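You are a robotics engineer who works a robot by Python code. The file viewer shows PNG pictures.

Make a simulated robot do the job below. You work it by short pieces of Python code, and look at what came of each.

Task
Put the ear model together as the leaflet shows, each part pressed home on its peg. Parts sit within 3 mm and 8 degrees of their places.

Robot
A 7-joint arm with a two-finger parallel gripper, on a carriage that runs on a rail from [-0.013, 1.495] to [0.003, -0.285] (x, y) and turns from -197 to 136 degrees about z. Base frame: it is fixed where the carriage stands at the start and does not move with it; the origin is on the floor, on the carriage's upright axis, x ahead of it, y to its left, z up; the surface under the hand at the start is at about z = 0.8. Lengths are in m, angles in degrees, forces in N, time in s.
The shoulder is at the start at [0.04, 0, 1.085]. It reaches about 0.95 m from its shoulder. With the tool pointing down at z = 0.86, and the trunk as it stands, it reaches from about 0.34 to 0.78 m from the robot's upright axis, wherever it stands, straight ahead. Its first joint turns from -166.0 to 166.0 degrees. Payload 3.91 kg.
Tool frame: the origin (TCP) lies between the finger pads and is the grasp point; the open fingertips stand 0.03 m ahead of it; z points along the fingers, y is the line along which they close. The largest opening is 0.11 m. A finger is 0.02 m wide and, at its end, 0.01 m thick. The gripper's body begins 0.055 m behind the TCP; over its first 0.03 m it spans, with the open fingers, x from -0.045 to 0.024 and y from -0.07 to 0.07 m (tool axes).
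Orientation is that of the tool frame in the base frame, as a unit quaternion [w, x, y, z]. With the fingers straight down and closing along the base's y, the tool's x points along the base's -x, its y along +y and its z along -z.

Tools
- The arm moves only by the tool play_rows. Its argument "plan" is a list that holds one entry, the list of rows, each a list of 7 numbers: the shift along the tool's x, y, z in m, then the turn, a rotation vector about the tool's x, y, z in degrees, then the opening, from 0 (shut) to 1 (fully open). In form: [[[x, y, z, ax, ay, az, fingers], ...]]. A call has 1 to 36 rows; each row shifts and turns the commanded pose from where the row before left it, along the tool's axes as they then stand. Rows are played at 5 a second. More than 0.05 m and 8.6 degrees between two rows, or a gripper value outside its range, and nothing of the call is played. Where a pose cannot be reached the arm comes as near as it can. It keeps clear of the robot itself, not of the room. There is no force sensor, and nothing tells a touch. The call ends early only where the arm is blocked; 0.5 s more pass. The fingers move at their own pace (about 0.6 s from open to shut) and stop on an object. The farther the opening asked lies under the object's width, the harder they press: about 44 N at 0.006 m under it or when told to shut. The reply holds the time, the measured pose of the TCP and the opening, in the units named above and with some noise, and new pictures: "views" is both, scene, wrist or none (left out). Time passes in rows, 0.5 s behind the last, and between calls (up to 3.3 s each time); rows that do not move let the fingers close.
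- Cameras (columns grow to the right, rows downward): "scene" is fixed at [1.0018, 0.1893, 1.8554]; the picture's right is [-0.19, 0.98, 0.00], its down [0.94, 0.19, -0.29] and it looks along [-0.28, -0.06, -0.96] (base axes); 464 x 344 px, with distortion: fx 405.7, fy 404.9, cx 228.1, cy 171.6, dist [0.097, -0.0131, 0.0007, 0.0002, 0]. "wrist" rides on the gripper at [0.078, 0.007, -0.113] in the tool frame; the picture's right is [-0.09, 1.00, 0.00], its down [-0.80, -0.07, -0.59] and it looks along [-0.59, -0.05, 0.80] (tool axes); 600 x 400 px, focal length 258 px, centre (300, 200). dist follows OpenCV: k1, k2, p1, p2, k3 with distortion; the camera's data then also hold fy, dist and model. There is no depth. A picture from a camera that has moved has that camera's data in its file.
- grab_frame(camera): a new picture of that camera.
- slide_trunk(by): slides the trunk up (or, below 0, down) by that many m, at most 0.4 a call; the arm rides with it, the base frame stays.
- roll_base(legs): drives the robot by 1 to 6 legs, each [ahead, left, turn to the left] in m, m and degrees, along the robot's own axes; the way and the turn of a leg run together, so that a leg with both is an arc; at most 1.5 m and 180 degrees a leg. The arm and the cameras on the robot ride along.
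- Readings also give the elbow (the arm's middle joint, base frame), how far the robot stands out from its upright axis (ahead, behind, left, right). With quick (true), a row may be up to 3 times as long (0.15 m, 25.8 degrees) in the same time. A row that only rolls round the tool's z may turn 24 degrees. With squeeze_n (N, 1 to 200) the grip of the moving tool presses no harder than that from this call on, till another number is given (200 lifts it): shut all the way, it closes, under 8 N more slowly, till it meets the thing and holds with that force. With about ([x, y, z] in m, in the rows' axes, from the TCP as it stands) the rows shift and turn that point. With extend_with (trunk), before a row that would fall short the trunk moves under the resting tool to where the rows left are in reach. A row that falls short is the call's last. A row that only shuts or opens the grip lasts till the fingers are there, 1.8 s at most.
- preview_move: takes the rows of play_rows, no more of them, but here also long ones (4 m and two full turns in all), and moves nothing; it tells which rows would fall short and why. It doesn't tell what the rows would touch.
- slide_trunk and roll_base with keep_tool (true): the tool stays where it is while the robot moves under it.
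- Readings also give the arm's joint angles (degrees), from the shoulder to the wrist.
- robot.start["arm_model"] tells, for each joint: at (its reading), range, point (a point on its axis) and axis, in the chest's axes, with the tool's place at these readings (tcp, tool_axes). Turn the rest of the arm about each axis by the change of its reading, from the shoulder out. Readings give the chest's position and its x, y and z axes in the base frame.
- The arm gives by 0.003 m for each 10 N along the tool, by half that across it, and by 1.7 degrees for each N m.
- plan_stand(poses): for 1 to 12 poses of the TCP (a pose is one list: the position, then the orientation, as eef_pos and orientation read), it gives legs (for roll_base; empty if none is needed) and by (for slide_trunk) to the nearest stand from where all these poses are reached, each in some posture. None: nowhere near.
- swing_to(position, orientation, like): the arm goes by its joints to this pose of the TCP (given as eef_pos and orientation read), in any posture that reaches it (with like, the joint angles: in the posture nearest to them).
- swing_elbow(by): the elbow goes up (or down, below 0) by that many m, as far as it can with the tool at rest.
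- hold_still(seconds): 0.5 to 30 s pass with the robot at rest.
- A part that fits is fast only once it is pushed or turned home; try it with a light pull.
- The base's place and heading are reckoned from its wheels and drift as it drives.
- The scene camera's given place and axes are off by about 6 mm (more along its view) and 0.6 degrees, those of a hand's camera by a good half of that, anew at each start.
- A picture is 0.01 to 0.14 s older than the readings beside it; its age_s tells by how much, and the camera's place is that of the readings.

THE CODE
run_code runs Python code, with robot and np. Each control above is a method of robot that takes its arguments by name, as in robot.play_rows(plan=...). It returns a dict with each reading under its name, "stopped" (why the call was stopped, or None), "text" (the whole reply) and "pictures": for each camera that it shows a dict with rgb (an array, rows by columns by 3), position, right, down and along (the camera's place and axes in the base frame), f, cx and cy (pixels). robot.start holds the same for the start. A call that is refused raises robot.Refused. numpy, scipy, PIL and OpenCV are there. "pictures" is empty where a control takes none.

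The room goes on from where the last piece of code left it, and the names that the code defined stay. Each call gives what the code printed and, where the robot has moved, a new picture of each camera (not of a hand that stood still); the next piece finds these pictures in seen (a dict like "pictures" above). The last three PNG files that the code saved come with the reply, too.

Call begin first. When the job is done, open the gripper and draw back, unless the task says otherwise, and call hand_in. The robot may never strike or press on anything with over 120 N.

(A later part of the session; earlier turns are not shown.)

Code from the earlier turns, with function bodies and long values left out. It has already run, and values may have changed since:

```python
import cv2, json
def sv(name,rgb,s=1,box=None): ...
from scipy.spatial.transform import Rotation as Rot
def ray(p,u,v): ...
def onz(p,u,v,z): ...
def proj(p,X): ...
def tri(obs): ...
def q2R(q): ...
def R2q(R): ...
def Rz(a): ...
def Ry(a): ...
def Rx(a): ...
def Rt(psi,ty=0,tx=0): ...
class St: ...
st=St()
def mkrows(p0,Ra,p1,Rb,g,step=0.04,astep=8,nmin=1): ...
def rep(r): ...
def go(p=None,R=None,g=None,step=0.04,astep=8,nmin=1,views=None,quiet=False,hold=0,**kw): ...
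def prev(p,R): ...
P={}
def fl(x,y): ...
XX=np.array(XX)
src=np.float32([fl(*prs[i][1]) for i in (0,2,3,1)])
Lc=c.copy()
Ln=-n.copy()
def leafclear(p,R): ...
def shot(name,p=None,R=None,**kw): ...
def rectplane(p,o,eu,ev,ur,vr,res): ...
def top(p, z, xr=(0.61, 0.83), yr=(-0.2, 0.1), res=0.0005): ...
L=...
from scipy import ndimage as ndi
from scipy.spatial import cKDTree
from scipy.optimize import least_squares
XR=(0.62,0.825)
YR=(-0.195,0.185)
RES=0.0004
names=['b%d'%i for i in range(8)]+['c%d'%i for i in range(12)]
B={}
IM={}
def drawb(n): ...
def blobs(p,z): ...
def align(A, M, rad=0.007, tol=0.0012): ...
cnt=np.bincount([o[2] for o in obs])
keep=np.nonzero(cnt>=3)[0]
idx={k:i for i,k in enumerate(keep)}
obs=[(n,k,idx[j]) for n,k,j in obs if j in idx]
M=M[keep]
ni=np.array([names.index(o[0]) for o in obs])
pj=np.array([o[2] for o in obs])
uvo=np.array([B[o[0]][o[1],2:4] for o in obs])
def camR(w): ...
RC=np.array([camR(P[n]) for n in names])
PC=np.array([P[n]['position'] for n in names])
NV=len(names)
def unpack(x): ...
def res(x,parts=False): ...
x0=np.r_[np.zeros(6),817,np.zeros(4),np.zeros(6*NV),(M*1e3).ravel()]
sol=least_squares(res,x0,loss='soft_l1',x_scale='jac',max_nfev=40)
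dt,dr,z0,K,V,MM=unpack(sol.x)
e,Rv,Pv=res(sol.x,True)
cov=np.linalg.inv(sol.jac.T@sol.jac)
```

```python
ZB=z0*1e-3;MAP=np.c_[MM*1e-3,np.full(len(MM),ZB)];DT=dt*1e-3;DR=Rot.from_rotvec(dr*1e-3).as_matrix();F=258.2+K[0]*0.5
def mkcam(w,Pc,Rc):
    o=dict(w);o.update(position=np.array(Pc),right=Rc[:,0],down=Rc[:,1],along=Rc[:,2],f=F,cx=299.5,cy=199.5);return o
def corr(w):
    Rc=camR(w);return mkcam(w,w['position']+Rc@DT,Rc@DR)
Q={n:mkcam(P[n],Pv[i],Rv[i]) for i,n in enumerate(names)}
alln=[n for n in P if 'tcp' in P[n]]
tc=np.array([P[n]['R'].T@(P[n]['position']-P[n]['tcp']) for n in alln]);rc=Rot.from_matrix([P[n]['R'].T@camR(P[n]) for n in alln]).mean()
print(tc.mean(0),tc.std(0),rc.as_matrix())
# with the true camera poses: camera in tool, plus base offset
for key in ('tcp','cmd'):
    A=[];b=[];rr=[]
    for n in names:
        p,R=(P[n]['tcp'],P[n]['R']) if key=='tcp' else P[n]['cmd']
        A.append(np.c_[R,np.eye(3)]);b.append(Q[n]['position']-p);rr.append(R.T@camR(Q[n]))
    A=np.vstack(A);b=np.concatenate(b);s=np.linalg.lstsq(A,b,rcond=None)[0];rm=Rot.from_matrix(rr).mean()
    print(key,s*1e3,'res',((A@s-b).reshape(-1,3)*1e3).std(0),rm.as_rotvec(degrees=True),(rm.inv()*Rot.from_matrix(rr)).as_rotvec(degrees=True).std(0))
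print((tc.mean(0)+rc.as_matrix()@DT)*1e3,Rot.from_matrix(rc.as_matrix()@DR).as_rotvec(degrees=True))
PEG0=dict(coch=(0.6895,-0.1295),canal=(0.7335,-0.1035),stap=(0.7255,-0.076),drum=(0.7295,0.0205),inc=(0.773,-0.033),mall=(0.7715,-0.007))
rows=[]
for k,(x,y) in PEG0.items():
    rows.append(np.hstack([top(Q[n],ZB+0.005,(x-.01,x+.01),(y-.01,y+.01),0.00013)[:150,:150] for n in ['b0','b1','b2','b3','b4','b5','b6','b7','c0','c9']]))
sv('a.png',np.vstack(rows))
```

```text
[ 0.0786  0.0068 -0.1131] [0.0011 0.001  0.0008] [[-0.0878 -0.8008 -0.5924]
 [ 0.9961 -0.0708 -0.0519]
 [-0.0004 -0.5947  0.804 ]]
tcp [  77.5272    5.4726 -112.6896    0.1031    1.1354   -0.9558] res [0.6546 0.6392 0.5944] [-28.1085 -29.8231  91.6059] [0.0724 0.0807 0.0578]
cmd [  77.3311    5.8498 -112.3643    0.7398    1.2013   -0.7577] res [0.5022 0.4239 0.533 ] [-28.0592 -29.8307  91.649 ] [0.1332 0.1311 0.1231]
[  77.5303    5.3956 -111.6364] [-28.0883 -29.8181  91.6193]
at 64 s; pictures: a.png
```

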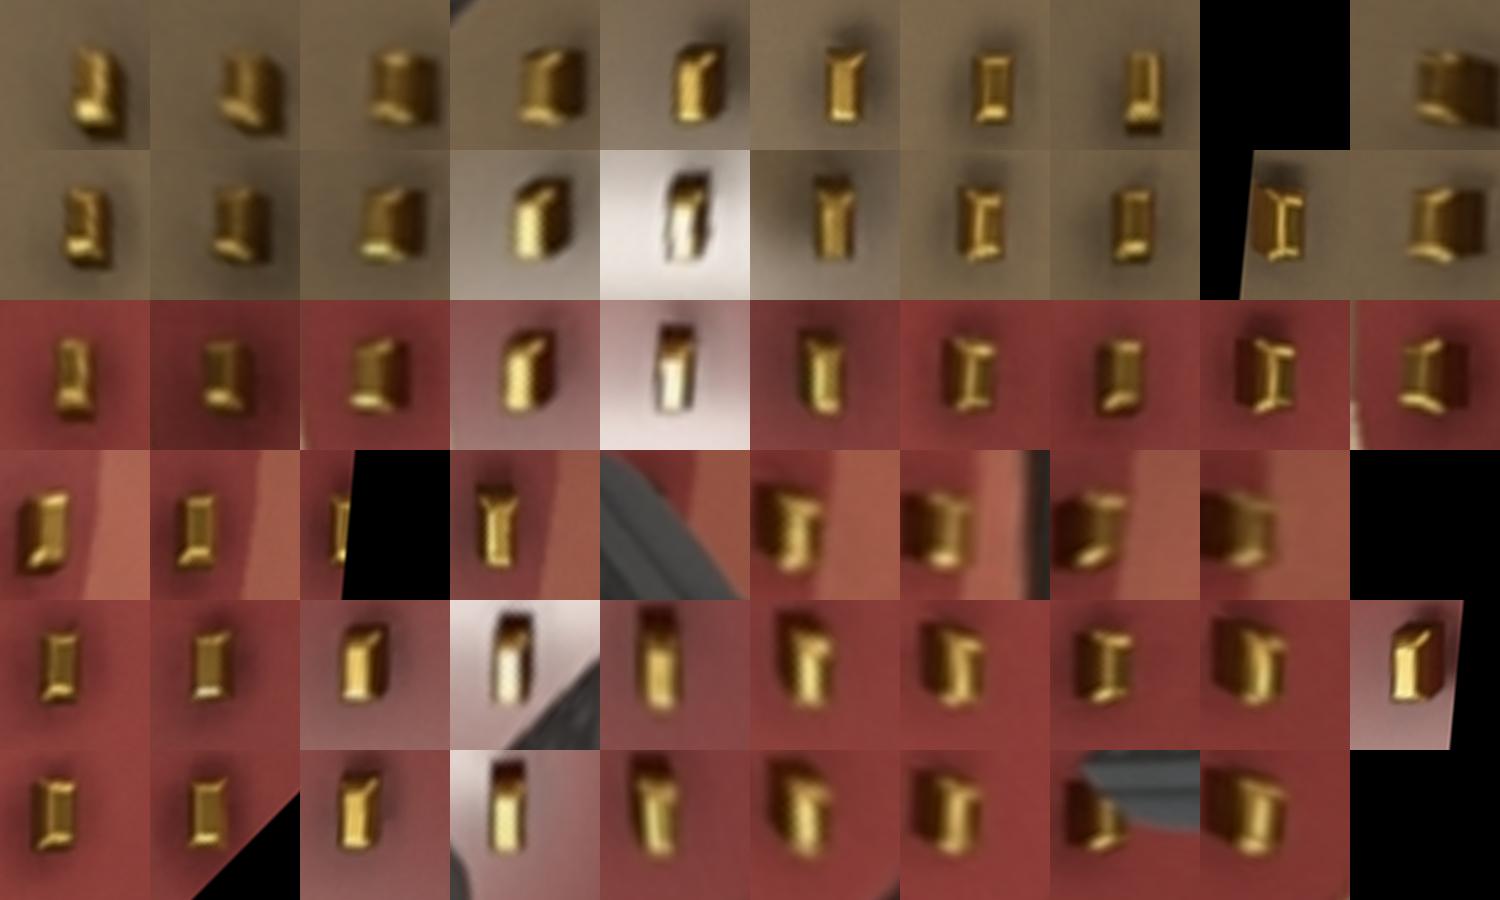

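```python
PEG={k:np.array(PEG0[k])+np.array(d)*1e-3 for k,d in dict(coch=(1.55,2.15),canal=(-0.3,1.0),stap=(-0.2,-0.25),drum=(0.3,-4.0),inc=(-1.3,-2.3),mall=(-1.55,-2.5)).items()}
def pegverts(c,a=0.0095,b=0.005,h=0.007,ch=0.0015,yaw=0):
    s=np.array([[1,1],[1,-1],[-1,-1],[-1,1]])
    V=np.vstack([np.c_[s*[a/2,b/2],np.zeros(4)],np.c_[s*[a/2,b/2],np.full(4,h-ch)],np.c_[s*[a/2-ch,b/2-ch],np.full(4,h)]])
    return V@Rz(yaw).T+np.r_[c[:2],ZB]
def crop(w,X,half=14,s=6):
    u,v=proj(w,X)[0];Mx=np.float32([[s,0,-(u-half)*s],[0,s,-(v-half)*s]])
    im=cv2.warpAffine(w['rgb'],Mx,(2*half*s,2*half*s),flags=cv2.INTER_CUBIC)
    return im,(lambda Y:(proj(w,Y)-[u-half,v-half])*s)
def poly(im,uv,col,closed=True,th=1): cv2.polylines(im,[np.round(uv*16).astype(np.int32)],closed,col,th,cv2.LINE_AA,4)
rows=[]
for k in PEG:
    row=[]
    for n in ['b0','b2','b3','b4','b6','c0','c4','c5','c9']:
        im,f=crop(Q[n],np.r_[PEG[k],ZB+.003]);uv=f(pegverts(PEG[k]))
        for q in uv: cv2.circle(im,tuple(np.round(q*16).astype(int)),16,(0,255,255),-1,cv2.LINE_AA,4)
        row.append(im)
    rows.append(np.hstack(row))
sv('a.png',np.vstack(rows))
GM=np.zeros((400,600),np.uint8)
cv2.fillPoly(GM,[np.array([[0,400],[0,300],[70,290],[90,250],[158,183],[175,175],[188,155],[210,155],[219,185],[195,238],[412,226],[387,170],[389,138],[414,138],[428,160],[445,162],[495,215],[520,225],[540,280],[600,330],[600,400]])],1)
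def ortho(ns,z,xr,yr,res,QQ=None):
    QQ=QQ or Q;L=[]
    for n in ns:
        w=QQ[n];im=top(w,z,xr,yr,res).astype(np.float32);w2=dict(w);w2['rgb']=(1-GM)*255;m=top(w2,z,xr,yr,res)>250
        im[~m]=np.nan;L.append(im)
    return np.nan_to_num(np.nanmedian(L,0)).astype(np.uint8)
import warnings;warnings.simplefilter('ignore')
OB=ortho(names,ZB,(0.62,0.83),(-0.195,0.185),0.00025)
sv('b.png',OB[::-1,::-1])
```

```text
at 64 s; pictures: a.png, b.png
```

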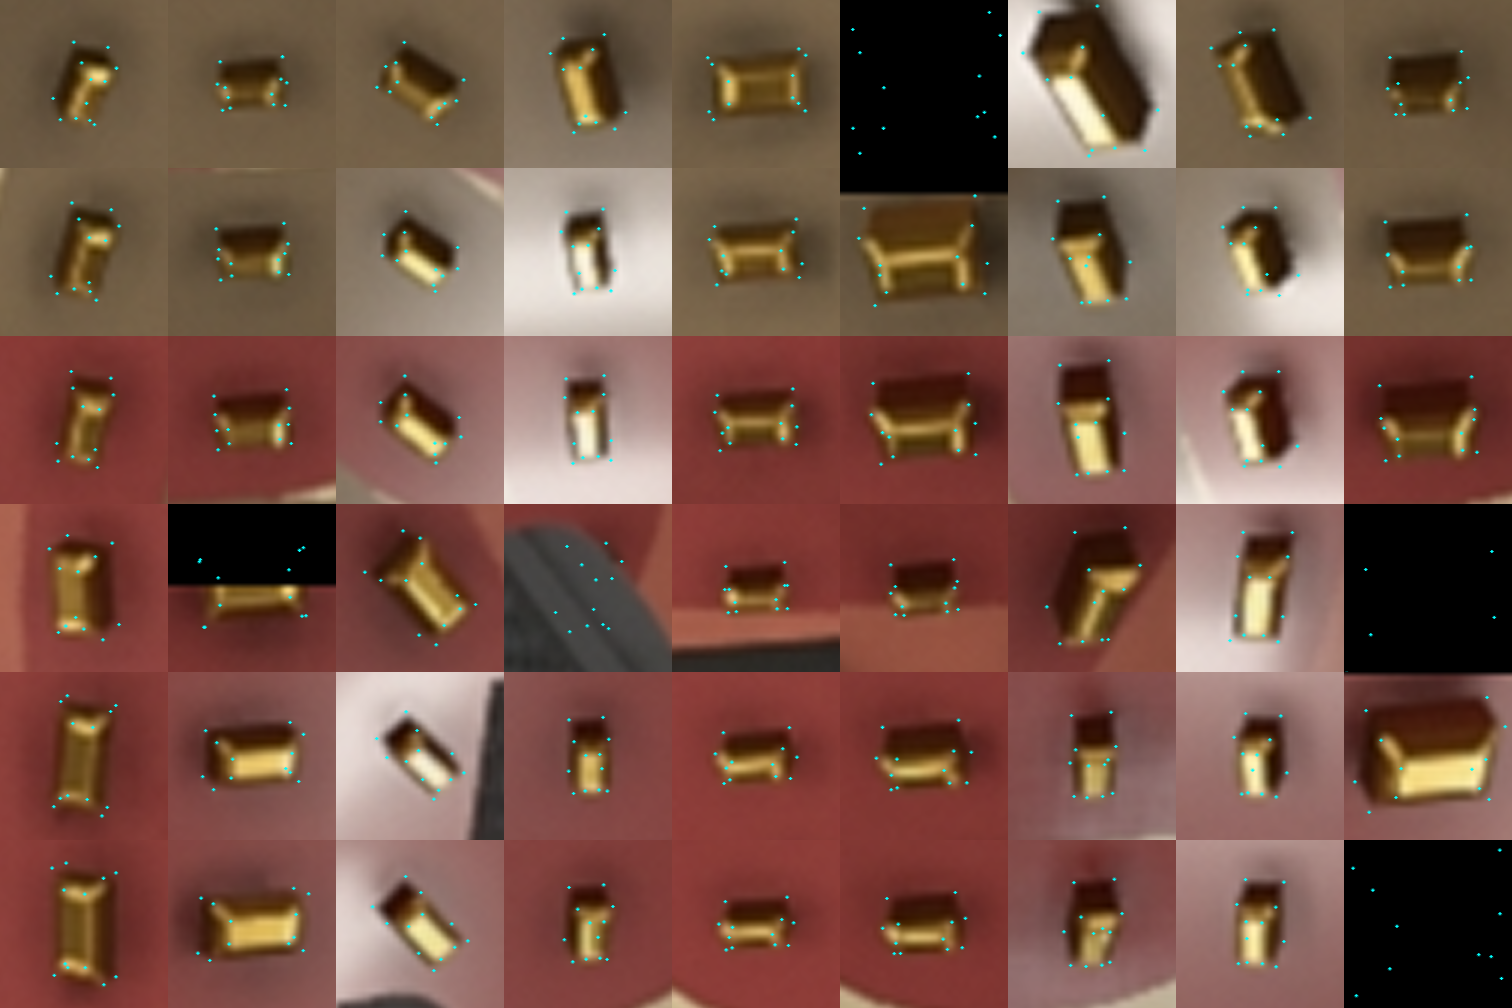

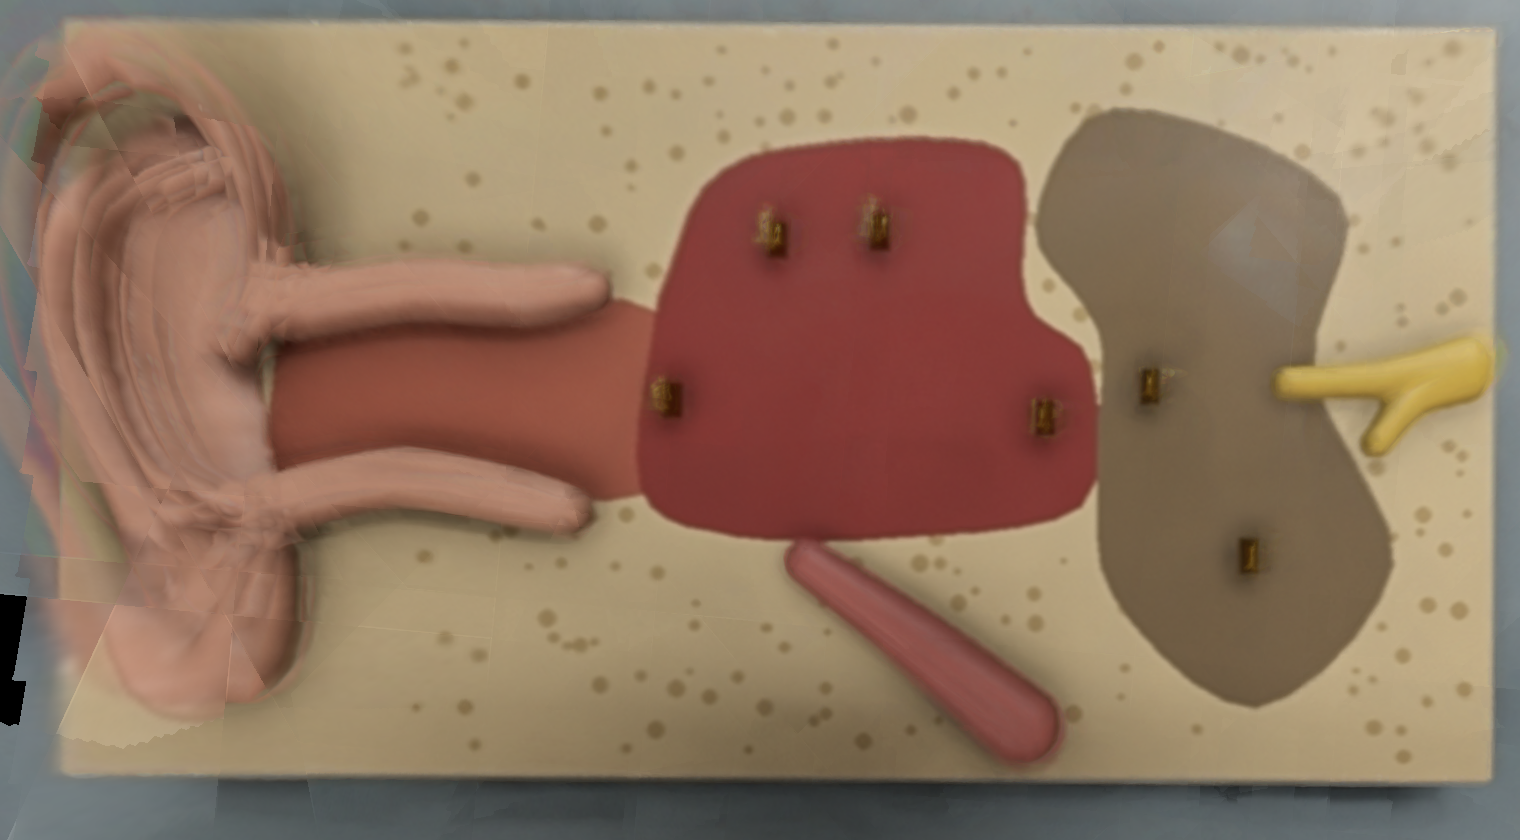

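```python
OBf=OB[::-1,::-1].copy()
# leaflet views -> board orthophoto frame (flipped), first through the l2 corner homography
cor=np.float32([[63,20],[1496,28],[1492,780],[60,773]])
H0=cv2.getPerspectiveTransform(src,cor)
ref=cv2.warpPerspective(P['l2']['rgb'],H0,(1520,840),flags=cv2.INTER_CUBIC)
def hp(im,s1=2,s2=25):
    g=np.log(im.astype(np.float32).mean(2)+10);return cv2.GaussianBlur(g,(0,0),s1)-cv2.GaussianBlur(g,(0,0),s2)
X3=np.array([XX[i] for i in (0,2,3,1)])
d0=np.float32([proj(P['l2'],x)[0] for x in X3])
LW=[ref];HS={'l2':H0}
for n in ['fa0','fa1','fa2','fa3','fa4']:
    s_=np.float32([proj(P[n],x)[0] for x in X3])+(src-d0)
    Hn=cv2.getPerspectiveTransform(s_,cor)
    for s1 in (12,5,2):
        im=cv2.warpPerspective(P[n]['rgb'],Hn,(1520,840),flags=cv2.INTER_CUBIC)
        msk=np.zeros((840,1520),np.uint8);msk[:,250:]=1
        cc,Wm=cv2.findTransformECC(hp(ref,s1,40),hp(im,s1,40),np.eye(3,dtype=np.float32),cv2.MOTION_HOMOGRAPHY,(3,60,1e-6),msk,1)
        Hn=np.linalg.inv(Wm)@Hn
    print(n,cc);HS[n]=Hn;LW.append(cv2.warpPerspective(P[n]['rgb'],Hn,(1520,840),flags=cv2.INTER_LANCZOS4))
LA=np.mean(LW,0).astype(np.float32)
# refine against the board, flat features only
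def feat(im,s):
    im=cv2.GaussianBlur(im.astype(np.float32),(0,0),s);g=np.log(im[...,1]+10);return g-cv2.GaussianBlur(g,(0,0),20)
msk=np.zeros((840,1520),np.uint8)
msk[45:200,340:1470]=1;msk[560:760,340:1470]=1;msk[45:760,1360:1470]=1
msk[90:260,960:1360]=0;msk[170:260,700:1000]=0;msk[310:480,1250:1520]=0;msk[440:700,1100:1375]=0
cv2.line(msk,(805,560),(1020,720),0,140)
cc,Wm=cv2.findTransformECC(feat(LA,3),feat(OBf,5),np.eye(3,dtype=np.float32),cv2.MOTION_HOMOGRAPHY,(3,200,1e-7),msk,1)
print(cc,Wm)
LB=cv2.warpPerspective(LA,Wm,(1520,840),flags=cv2.INTER_CUBIC)
LBs=np.clip(1.5*(LB+1.2*(LB-cv2.GaussianBlur(LB,(0,0),7))),0,255).astype(np.uint8)
def b2px(X): X=np.atleast_2d(X);return np.c_[OB.shape[1]-1-(X[:,1]+0.195)/0.00025,OB.shape[0]-1-(X[:,0]-0.62)/0.00025]
def px2b(u,v): return np.array([0.62+(OB.shape[0]-1-v)*0.00025,-0.195+(OB.shape[1]-1-u)*0.00025])
im=LBs.copy()
for k in PEG: poly(im,b2px(pegverts(PEG[k])[:4]),(255,255,0))
for q in b2px(MAP): cv2.circle(im,tuple(np.round(q).astype(int)),10,(0,0,255),1)
sv('a.png',im);sv('b.png',im,1.9,(600,100,1400,720))
```

```text
fa0 0.9799233228776854
fa1 0.9801388028739647
fa2 0.9801065698523945
fa3 0.9810202429206644
fa4 0.9800292310248
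0.6257049723669188 [[  1.001    0.0472 -13.6832]
 [  0.0008   0.9848  -1.7397]
 [ -0.       0.       1.    ]]
at 64 s; pictures: a.png, b.png
```

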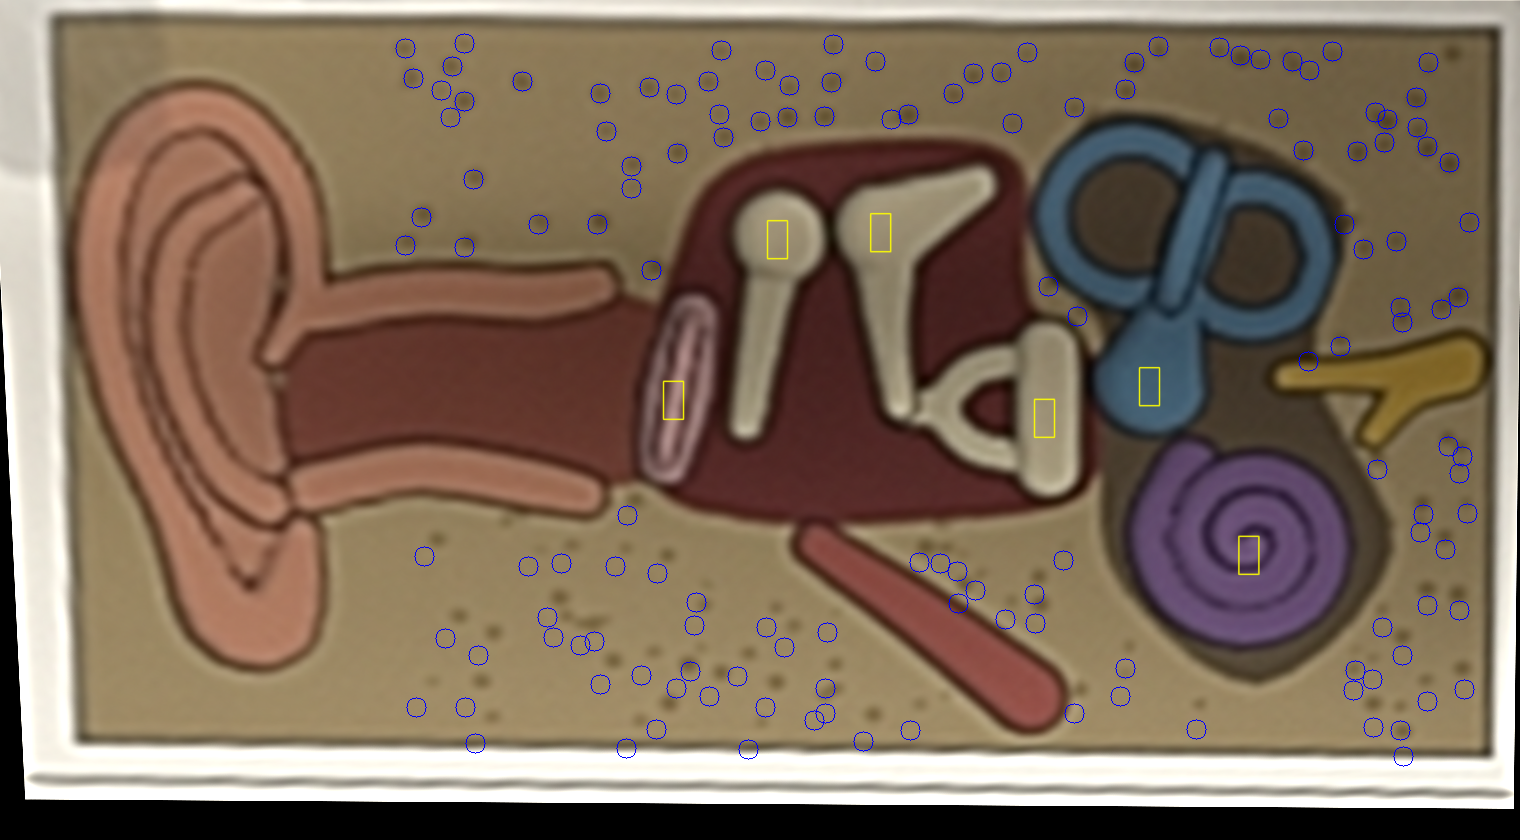

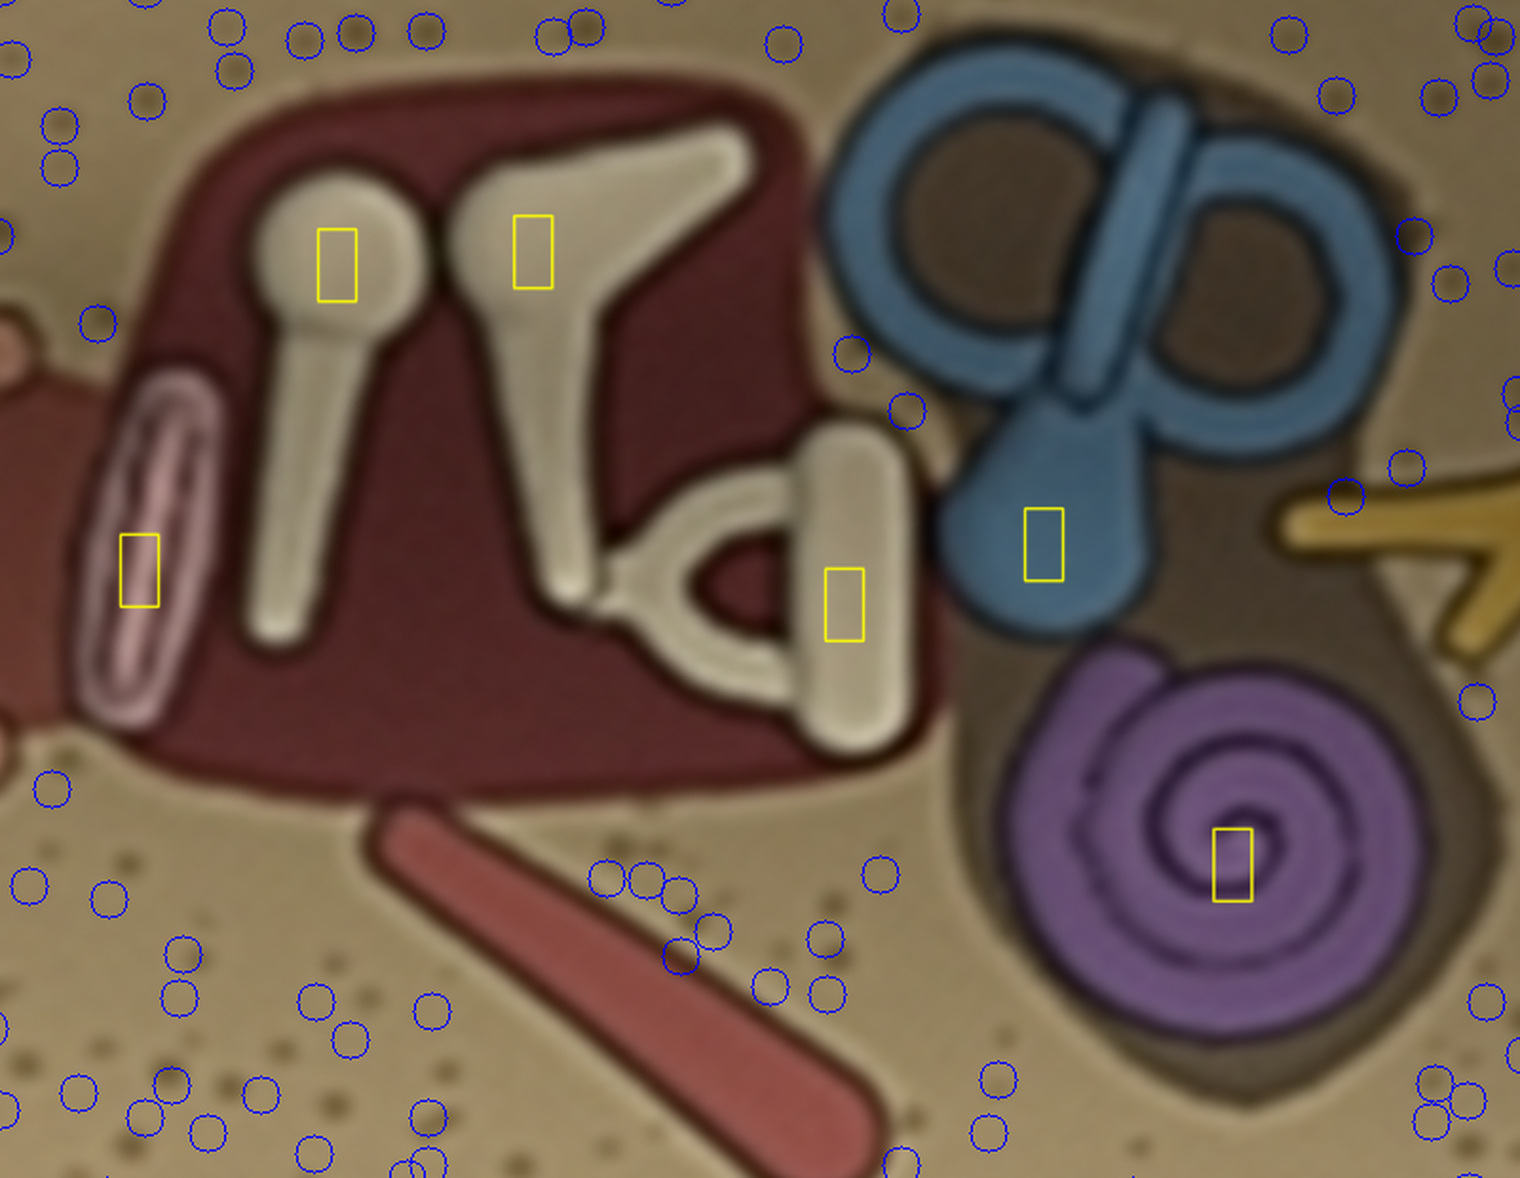

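```python
def blobs2(im,s=5,thr=0.008):
    g=np.log(im.astype(np.float32)[...,1:].mean(2)+5);d=cv2.GaussianBlur(g,(0,0),s*1.8)-cv2.GaussianBlur(g,(0,0),s*0.7)
    mx=(d==ndi.maximum_filter(d,13))&(d>thr);out=[]
    for i,j in zip(*np.nonzero(mx)):
        if i<5 or j<5 or i>=d.shape[0]-5 or j>=d.shape[1]-5: continue
        h=3;hxx=d[i-h,j]-2*d[i,j]+d[i+h,j];hyy=d[i,j-h]-2*d[i,j]+d[i,j+h];hxy=(d[i+h,j+h]+d[i-h,j-h]-d[i+h,j-h]-d[i-h,j+h])/4
        ev=np.linalg.eigvalsh([[-hxx,-hxy],[-hxy,-hyy]])
        if ev[0]<0.4*ev[1]: continue
        di=0.5*(d[i-1,j]-d[i+1,j])/(d[i-1,j]-2*d[i,j]+d[i+1,j]);dj=0.5*(d[i,j-1]-d[i,j+1])/(d[i,j-1]-2*d[i,j]+d[i,j+1])
        out.append([j+dj,i+di])
    return np.array(out)
bl=blobs2(LA);mp=b2px(MAP);t=cKDTree(mp);cur=bl.copy()
for tol in (9,6,4,3,3):
    dd,jj=t.query(cur);ok=dd<tol
    Hb,inl=cv2.findHomography(bl[ok],mp[jj[ok]],cv2.RANSAC if tol>4 else 0,2.5);cur=cv2.perspectiveTransform(bl[None],Hb)[0]
    print(tol,ok.sum(),np.sqrt((t.query(cur)[0][ok]**2).mean()))
print(Hb)
LB=cv2.warpPerspective(LA,Hb,(1520,840),flags=cv2.INTER_CUBIC)
LBs=np.clip(1.5*(LB+1.2*(LB-cv2.GaussianBlur(LB,(0,0),7))),0,255).astype(np.uint8)
im=LBs.copy()
for k in PEG: poly(im,b2px(pegverts(PEG[k])[:4]),(255,255,0))
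for q in b2px(MAP): cv2.circle(im,tuple(np.round(q).astype(int)),10,(0,0,255),1)
sv('a.png',im);sv('b.png',im,1.9,(600,100,1400,720))
print({k:b2px(PEG[k])[0].round(1) for k in PEG})
```

```text
9 123 1.354867130078295
6 129 1.0656258671091496
4 129 1.033882679286315
3 127 0.9146599947237793
3 127 0.9146599947237793
[[ 0.9954  0.0049 -7.8953]
 [-0.0033  1.0018 -1.1394]
 [-0.      0.      1.    ]]
{'coch': array([1248.4,  554.8]), 'canal': array([1149. ,  386.2]), 'stap': array([1044. ,  417.8]), 'drum': array([673. , 399.8]), 'inc': array([880.2, 232.2]), 'mall': array([777. , 239.2])}
at 64 s; pictures: a.png, b.png
```

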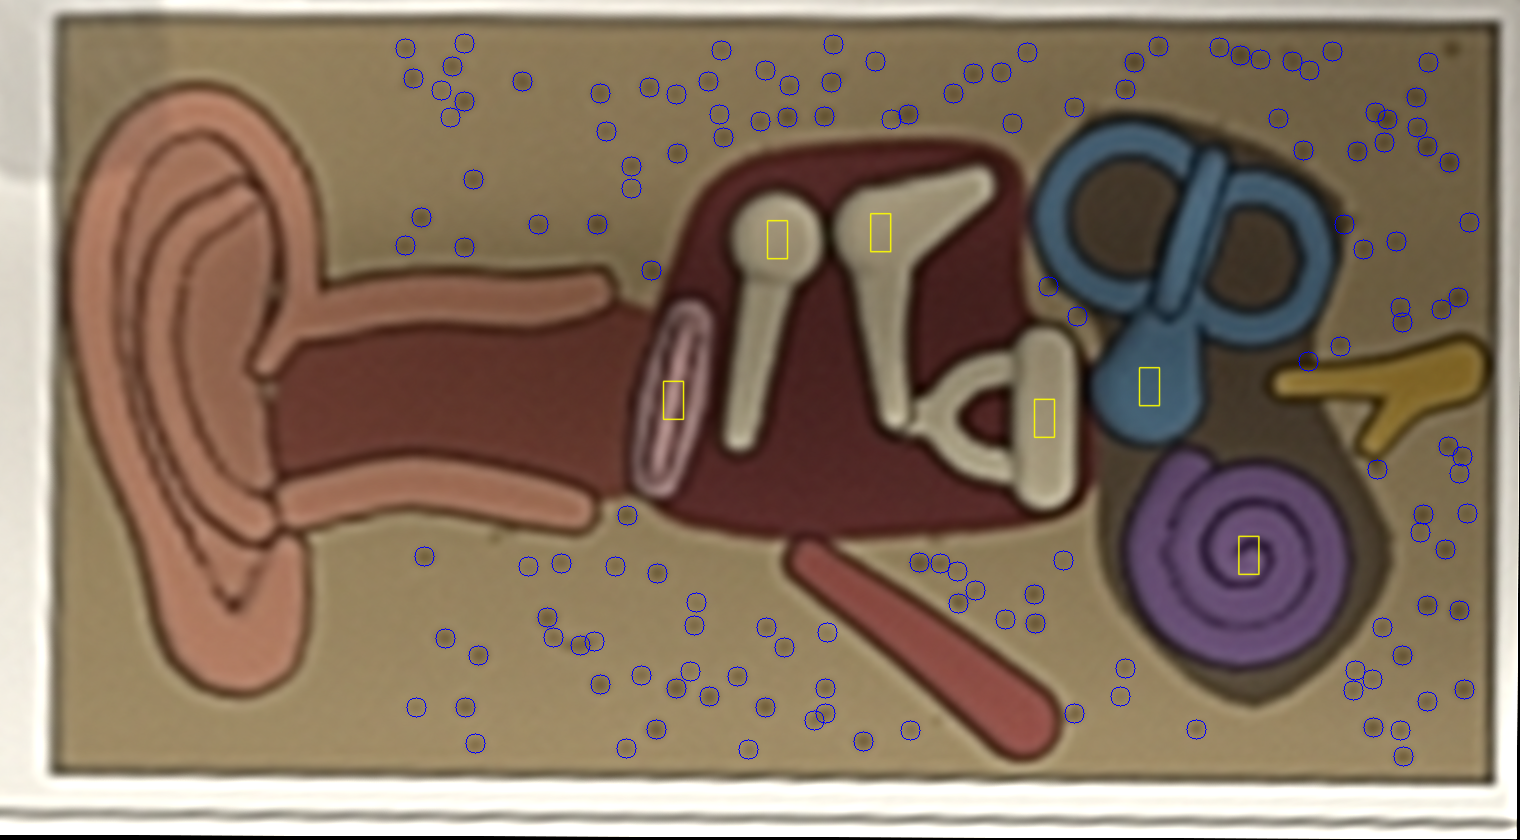

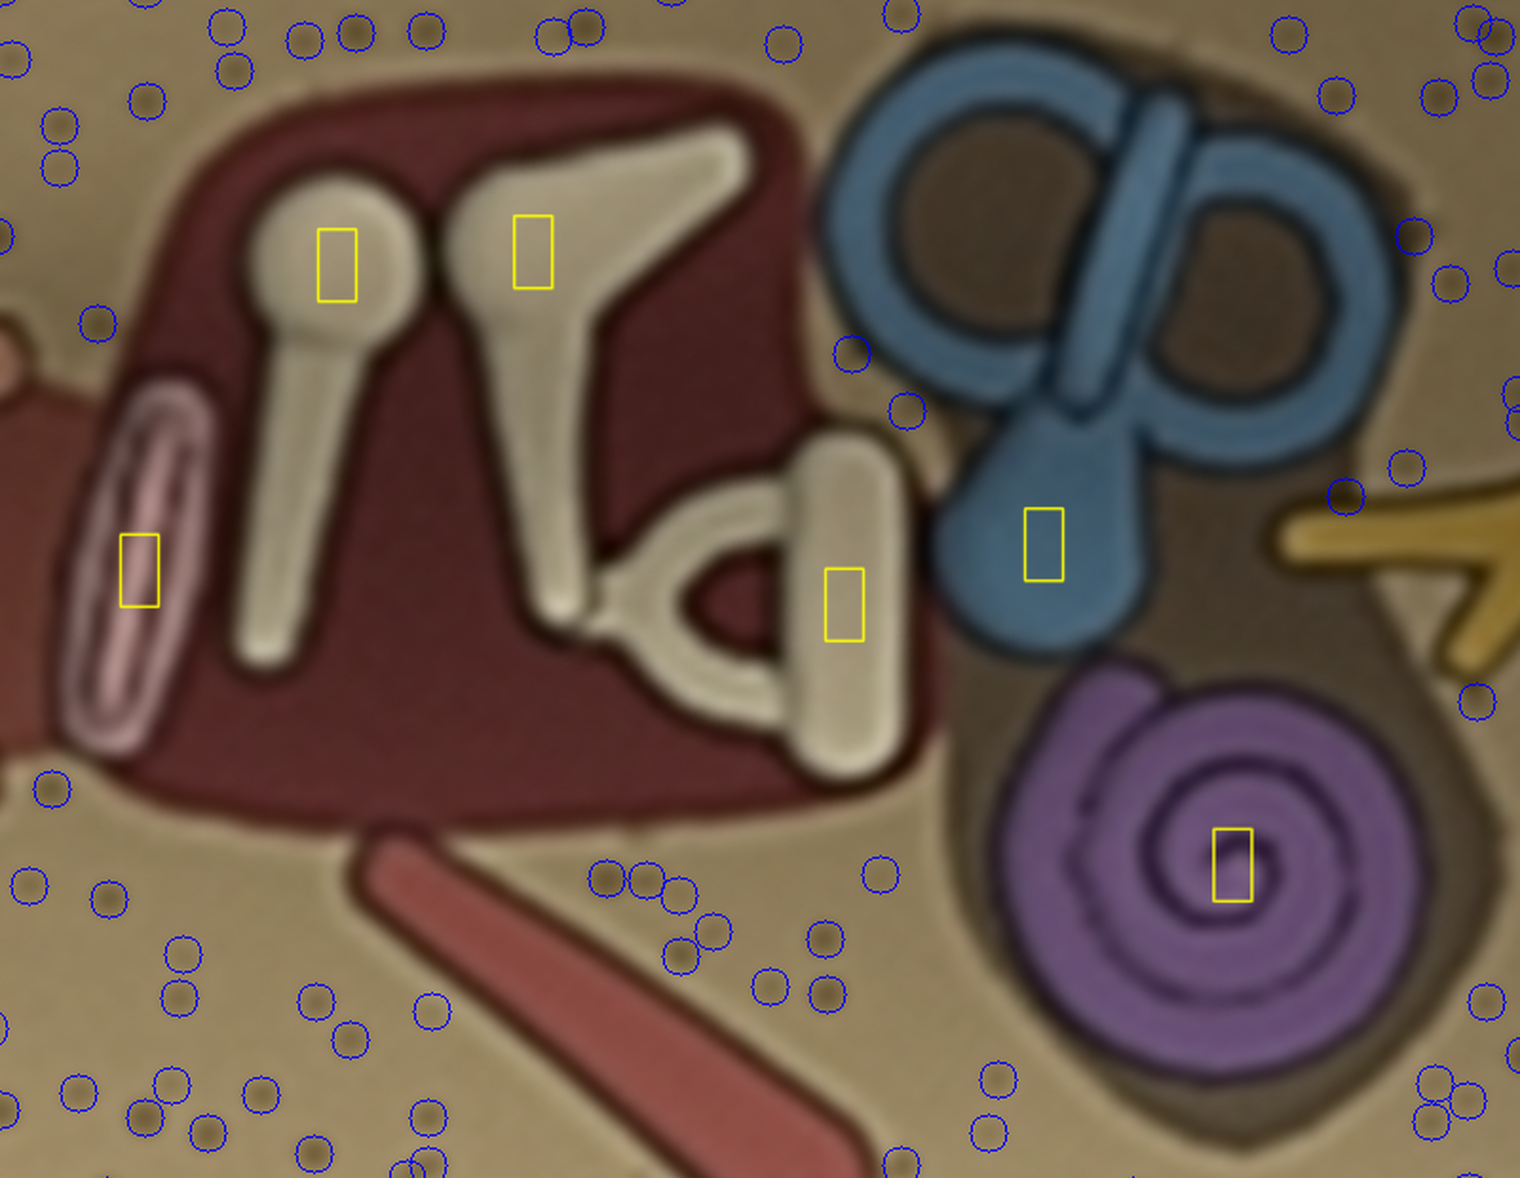

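```python
def sync(r):
    st.p=np.array(r['eef_pos']);st.R=q2R(r['orientation']);st.last=r
go([0.66,0.03,1.0],Rt(-45))
r=robot.slide_trunk(by=0.05);print(r['text'])
st.p=st.p+[0,0,0.05];rep(r)
r=robot.roll_base(legs=[[0,0.33,0]]);print(r['text'])
```

```text
t 66.0 pos [0.6594 0.0289 0.9995] err mm [-0.6 -1.1 -0.5] rot err [ 0.11 -0.04  0.08] w 0.1101 J [-8.6, 42.7, -9.8, 75.4, 7.7, 62.5, 42.6] stop None
t: 67.2
eef_pos: [0.6603, 0.0296, 1.0494]
orientation: [-0.002, 0.383, 0.924, 0.001]
gripper_width: 0.1101
joint angles: [-7.9, 42.8, -8.6, 75.1, 6.7, 62.6, 43.5]
elbow: [0.327, 0.0346, 1.384]
trunk travel left (down, up): [-0.58, 0.01]
robot x, y, heading: [-0.0006, 0.0021, 0.2]
stands out: [0.717, 0.209, 1.706, 0.496]
chest position: [-0.0003, 0.0004, 1.1342]
chest axes: [[1.0, 0.0, 0.0001], [0.0, 1.0, 0.0], [-0.0001, 0.0, 1.0]]
t 67.2 pos [0.6603 0.0296 1.0494] err mm [ 0.3 -0.4 -0.6] rot err [ 0.19  0.17 -0.03] w 0.1101 J [-7.9, 42.8, -8.6, 75.1, 6.7, 62.6, 43.5] stop None
t: 69.6
eef_pos: [0.659, 0.3617, 1.05]
orientation: [-0.002, 0.383, 0.924, 0.001]
gripper_width: 0.1101
joint angles: [-7.9, 42.8, -8.6, 75.1, 6.7, 62.6, 43.5]
elbow: [0.3219, 0.3629, 1.3908]
trunk travel left (down, up): [-0.579, 0.011]
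robot x, y, heading: [-0.0041, 0.336, -0.0]
stands out: [0.718, 0.209, 1.373, 0.829]
chest position: [-0.0025, 0.333, 1.133]
chest axes: [[1.0, -0.0016, -0.0002], [0.0016, 1.0, 0.0], [0.0002, 0.0, 1.0]]
at 70 s; pictures: scene, wrist
```

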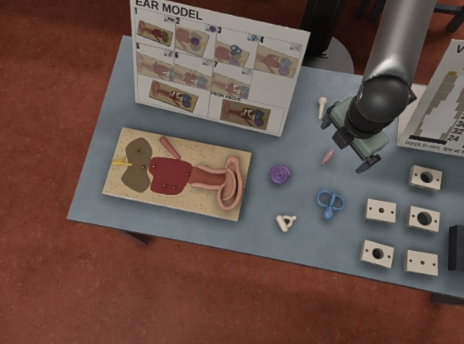

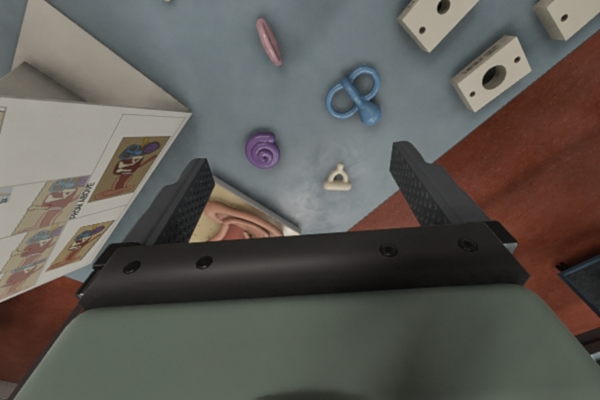

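```python
TC=np.array([0.07735,0.00585,-0.11236]);RTC=Rot.from_rotvec([-28.075,-29.825,91.635],degrees=True).as_matrix()
st.p=np.array([0.659,0.3617,1.05]);st.R=Rt(-45+0.1)
def handpts(p,R,w=0.11):
    h=w/2+0.012
    pts=[[x,y,0.03] for x in(-.011,.011) for y in(-h,h)]+[[x,y,z] for x in(-.05,.03) for y in(-.085,.085) for z in (-0.055,-0.12,-0.16)]+[[0.11,y,z] for y in(-.025,.035) for z in(-0.095,-0.15)]
    return np.array(p)+np.array(pts)@R.T
def safe(p,R):
    W=handpts(p,R,st.g*0.11)
    d1=np.maximum.reduce([(W-Lc)@Ln,W[:,1]-0.258,W[:,2]-1.065]).min()
    d2=np.maximum(0.555-W[:,1],W[:,0]-0.57).min()
    return round(min(d1,d2),3),round(W[:,2].min(),3)
L=[([0.70,0.34,0.92],Rt(-90,-5)),([0.72,0.33,0.90],Rt(-130,-5)),([0.70,0.33,0.90],Rt(-170,0)),([0.73,0.30,0.90],Rt(-50,-15)),([0.76,0.33,0.90],Rt(0,-15)),([0.73,0.40,0.905],Rt(10,-15)),([0.69,0.28,0.90],Rt(20,-10)),([0.74,0.36,0.90],Rt(60,-15)),([0.72,0.40,0.905],Rt(100,-15)),([0.70,0.30,0.90],Rt(120,-10))]
for i,(p,R) in enumerate(L):
    s=safe(p,R);print(s);assert s[0]>0.03
    shot('p%d'%i,p,R,hold=3)
sv('a.png',np.vstack([np.hstack([P['p%d'%(i*2+j)]['rgb'][:240] for j in range(2)]) for i in range(5)]),1.25)
```

```text
(np.float64(0.09), np.float64(0.889))
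t 71.5 pos [0.6986 0.3408 0.92  ] err mm [-1.4  0.8  0. ] rot err [ 0.22  0.06 -0.41] w 0.1101 J [-12.4, 60.3, -19.5, 65.9, 14.5, 56.7, 84.5] stop None
(np.float64(0.105), np.float64(0.869))
t 73.4 pos [0.7176 0.3299 0.9001] err mm [-2.4 -0.1  0.1] rot err [-0.03  0.17 -0.05] w 0.1101 J [-12.4, 68.6, -26.4, 54.3, 23.0, 65.0, 120.5] stop None
(np.float64(0.136), np.float64(0.87))
t 75.3 pos [0.6983 0.3294 0.9   ] err mm [-1.7 -0.6  0. ] rot err [ 0.22  0.13 -0.48] w 0.1101 J [-15.8, 64.3, -31.2, 66.3, 33.6, 58.2, 152.0] stop None
(np.float64(0.12), np.float64(0.868))
t 79.2 pos [0.7269 0.2998 0.8996] err mm [-3.1 -0.2 -0.4] rot err [ 0.11 -0.15 -0.21] w 0.1101 J [-8.4, 61.2, -14.2, 67.5, 0.9, 42.7, 52.0] stop None
(np.float64(0.122), np.float64(0.868))
t 81.3 pos [0.7578 0.3312 0.9003] err mm [-2.2  1.2  0.3] rot err [-0.18  0.3  -0.37] w 0.1101 J [2.9, 62.3, 5.4, 63.5, -7.2, 39.6, 4.1] stop None
(np.float64(0.084), np.float64(0.873))
t 82.4 pos [0.7283 0.4007 0.904 ] err mm [-1.7  0.7 -1. ] rot err [ 0.01  0.12 -0.51] w 0.1101 J [-0.9, 58.0, 7.6, 72.3, -8.8, 35.4, 1.0] stop None
(np.float64(0.074), np.float64(0.869))
t 84.0 pos [0.6869 0.2806 0.8987] err mm [-3.1  0.6 -1.3] rot err [ 0.08  0.35 -0.45] w 0.1101 J [14.2, 55.8, 13.4, 78.4, -10.5, 38.2, -19.2] stop None
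(np.float64(0.123), np.float64(0.868))
t 85.9 pos [0.7373 0.3604 0.8991] err mm [-2.7  0.4 -0.9] rot err [-0.15  0.09 -0.51] w 0.1101 J [15.0, 66.4, 28.1, 61.3, -16.3, 49.4, -54.0] stop None
(np.float64(0.128), np.float64(0.873))
t 87.8 pos [0.718  0.4    0.9043] err mm [-2.   0.  -0.7] rot err [-0.01  0.15  0.08] w 0.1101 J [14.4, 70.6, 36.8, 55.3, -22.1, 63.3, -88.8] stop None
(np.float64(0.084), np.float64(0.869))
t 89.2 pos [0.6993 0.2987 0.8989] err mm [-0.7 -1.3 -1.1] rot err [-0.08  0.26 -0.21] w 0.1101 J [21.9, 69.4, 36.6, 58.5, -28.3, 66.3, -111.3] stop None
at 89 s; pictures: scene, wrist, a.png
```

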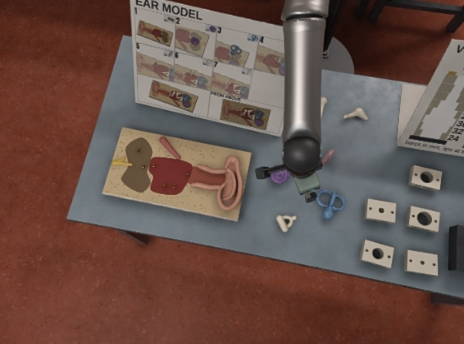

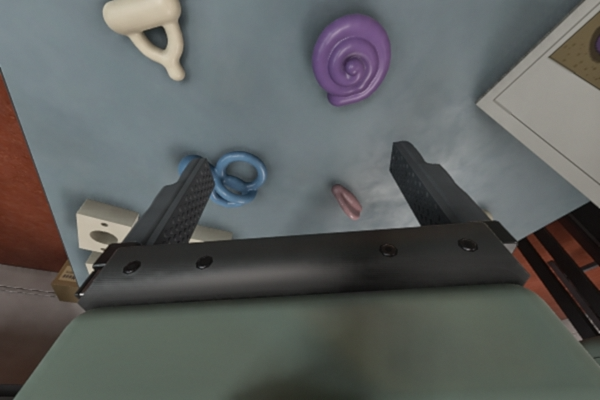

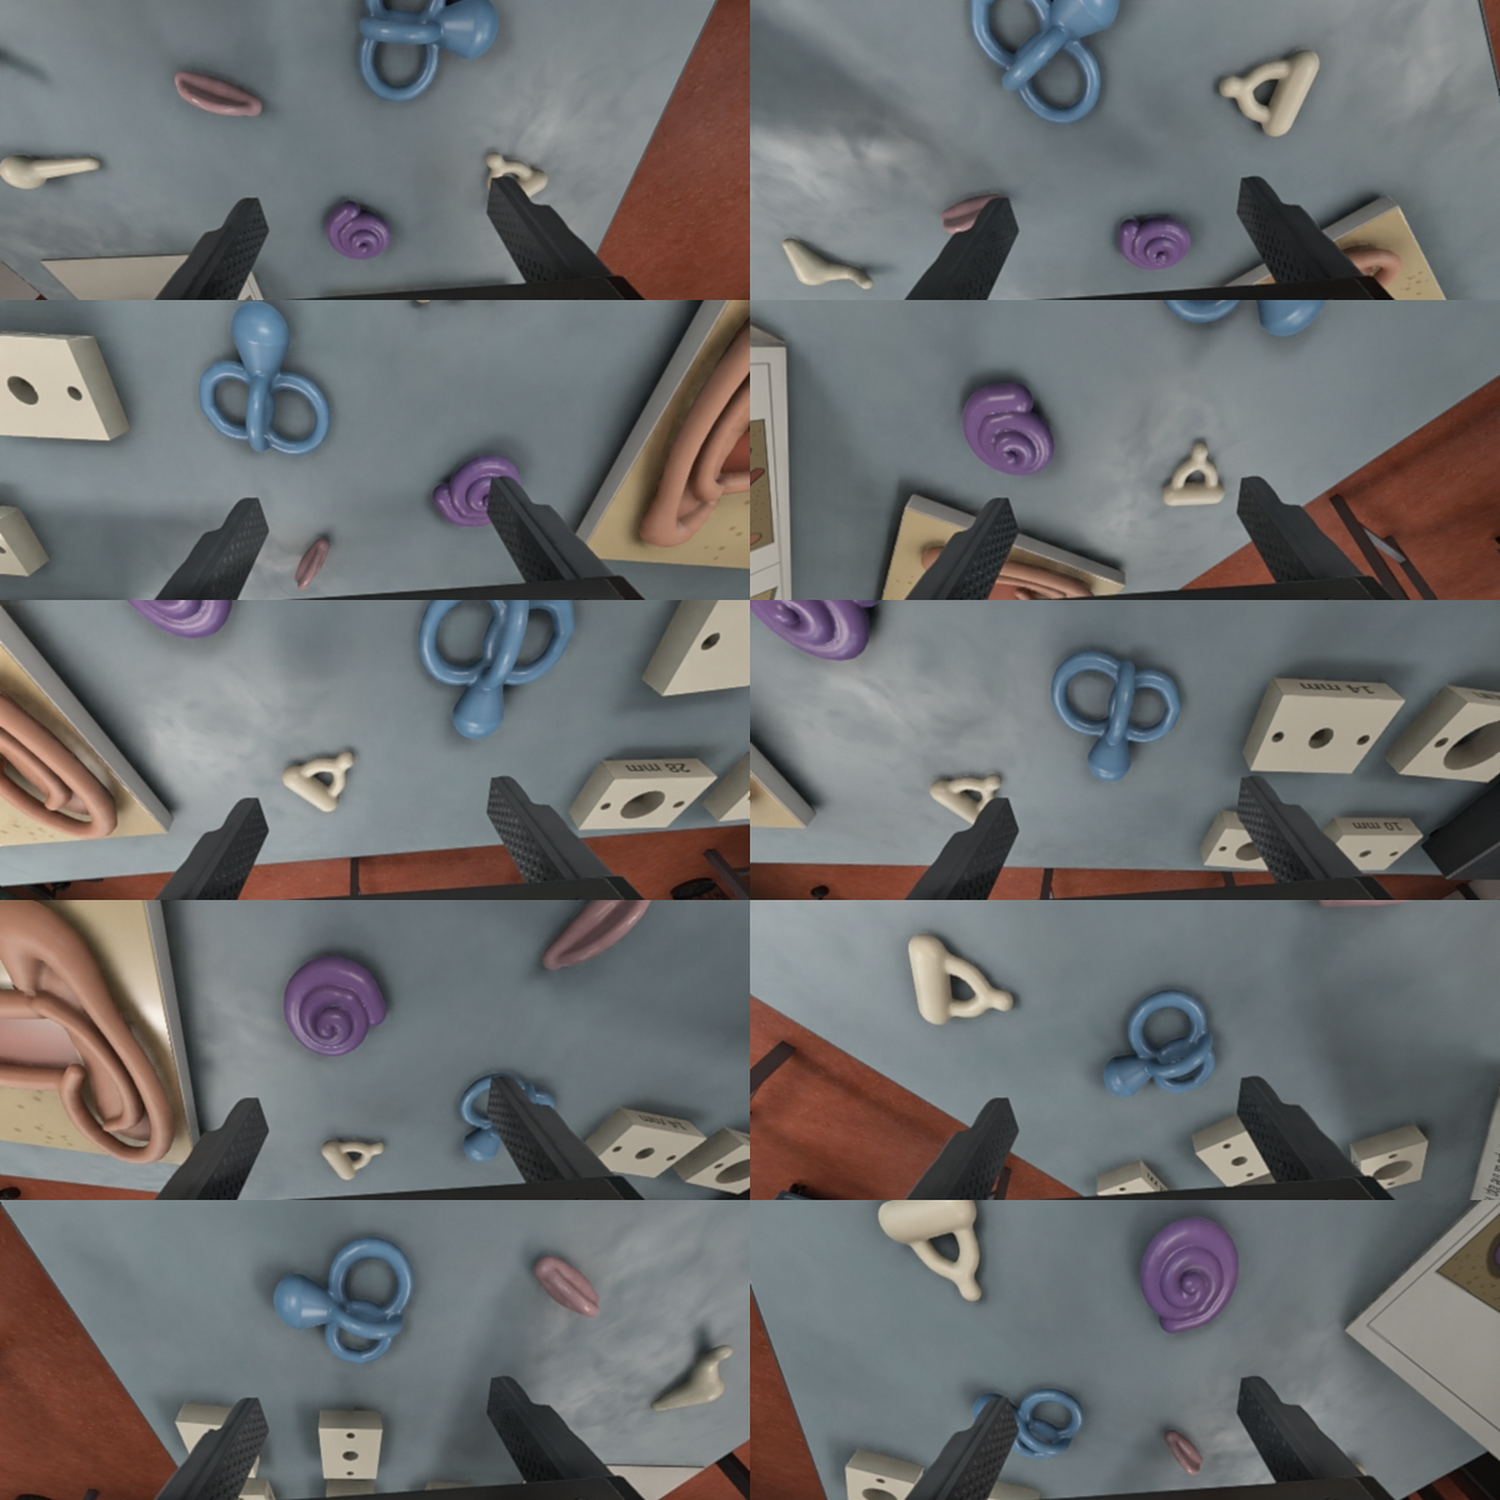

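```python
st.p=st.p+[-0.002,0.0002,-0.0003];st.R=Rz(-0.3)@st.R
for i in range(10):
    p,R=P['p%d'%i]['cmd'];P['p%d'%i]['cmd']=(p+[-0.002,0.0002,-0.0003],Rz(-0.3)@R)
go([0.68,0.38,0.93],Rt(100,-10))
L=[([0.61,0.42,0.905],Rt(90,-15)),([0.50,0.44,0.90],Rt(80,-10)),([0.49,0.40,0.89],Rt(30,-10)),([0.49,0.40,0.89],Rt(0,-15)),([0.62,0.385,0.905],Rt(-20,-15)),([0.48,0.39,0.89],Rt(-50,-10)),([0.47,0.38,0.89],Rt(-90,-10)),([0.60,0.36,0.905],Rt(-100,-25)),([0.47,0.385,0.89],Rt(-135,-10)),([0.46,0.40,0.89],Rt(-170,-10)),([0.50,0.40,0.90],Rt(-170,-35)),([0.60,0.39,0.91],Rt(-170,-10))]
for i,(p,R) in enumerate(L):
    s=safe(p,R);print(s);assert s[0]>0.025
    shot('q%d'%i,p,R,hold=3)
sv('a.png',np.vstack([np.hstack([P['q%d'%(i*2+j)]['rgb'][:240] for j in range(2)]) for i in range(6)]),1.1)
```

```text
t 90.2 pos [0.6799 0.3797 0.9306] err mm [-0.1 -0.3  0.6] rot err [ 0.09  0.12 -0.13] w 0.1101 J [18.0, 61.2, 35.5, 70.3, -24.6, 58.0, -84.5] stop None
(np.float64(0.082), np.float64(0.873))
t 91.5 pos [0.6103 0.4212 0.9058] err mm [0.3 1.2 0.8] rot err [0.03 0.06 0.17] w 0.1101 J [20.3, 55.2, 35.6, 90.5, -20.7, 41.5, -72.8] stop None
(np.float64(0.048), np.float64(0.869))
t 92.8 pos [0.5001 0.4407 0.8998] err mm [ 0.1  0.7 -0.2] rot err [-0.06  0.04  0.31] w 0.1101 J [13.5, 42.1, 27.8, 114.8, -20.8, 25.0, -54.3] stop None
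(np.float64(0.04), np.float64(0.859))
t 94.9 pos [0.4902 0.4007 0.8888] err mm [ 0.2  0.7 -1.2] rot err [ 0.   -0.22 -0.09] w 0.1101 J [0.8, 37.4, 8.7, 121.8, -5.5, 12.0, -19.0] stop None
(np.float64(0.057), np.float64(0.858))
t 96.4 pos [0.4896 0.4003 0.8901] err mm [-0.4  0.3  0.1] rot err [-0.03  0.07  0.23] w 0.1101 J [-14.1, 36.2, -5.3, 125.3, 8.0, 3.9, 2.2] stop None
(np.float64(0.062), np.float64(0.873))
t 97.9 pos [0.6212 0.3855 0.9055] err mm [1.2 0.5 0.5] rot err [-0.05 -0.05  0.01] w 0.1101 J [-20.8, 46.9, -17.9, 98.9, 14.0, 23.1, 17.5] stop None
(np.float64(0.04), np.float64(0.859))
t 99.4 pos [0.48   0.3905 0.8893] err mm [ 0.   0.5 -0.7] rot err [ 0.02 -0.13  0.27] w 0.1101 J [-33.3, 40.5, -25.8, 121.2, 24.5, 18.1, 40.4] stop None
(np.float64(0.041), np.float64(0.859))
t 101.1 pos [0.471  0.3811 0.8912] err mm [1.  1.1 1.2] rot err [0.1  0.01 0.08] w 0.1101 J [-42.5, 45.6, -38.3, 118.9, 35.5, 29.4, 70.6] stop None
(np.float64(0.034), np.float64(0.873))
t 102.8 pos [0.6002 0.36   0.905 ] err mm [0.2 0.  0. ] rot err [0.08 0.12 0.08] w 0.1101 J [-42.4, 65.0, -50.7, 86.8, 26.9, 53.9, 91.9] stop None
(np.float64(0.039), np.float64(0.859))
t 104.5 pos [0.4703 0.3853 0.8911] err mm [0.3 0.3 1.1] rot err [0.14 0.12 0.19] w 0.1101 J [-47.4, 53.0, -48.2, 114.1, 46.7, 45.0, 105.7] stop None
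(np.float64(0.051), np.float64(0.859))
t 106.2 pos [0.4582 0.3991 0.8904] err mm [-1.8 -0.9  0.4] rot err [0.17 0.15 0.01] w 0.1101 J [-50.0, 56.0, -52.7, 114.4, 55.5, 53.1, 133.7] stop None
(np.float64(0.051), np.float64(0.869))
t 107.7 pos [0.4985 0.3998 0.8994] err mm [-1.5 -0.2 -0.6] rot err [-0.17  0.04  0.16] w 0.1101 J [-40.8, 68.2, -51.7, 87.3, 39.5, 84.6, 147.6] stop None
(np.float64(0.063), np.float64(0.879))
t 109.2 pos [0.5996 0.3892 0.9095] err mm [-0.4 -0.8 -0.5] rot err [0.06 0.14 0.02] w 0.1101 J [-37.4, 65.2, -53.0, 83.8, 49.9, 68.3, 143.9] stop None
at 109 s; pictures: scene, wrist, a.png
```

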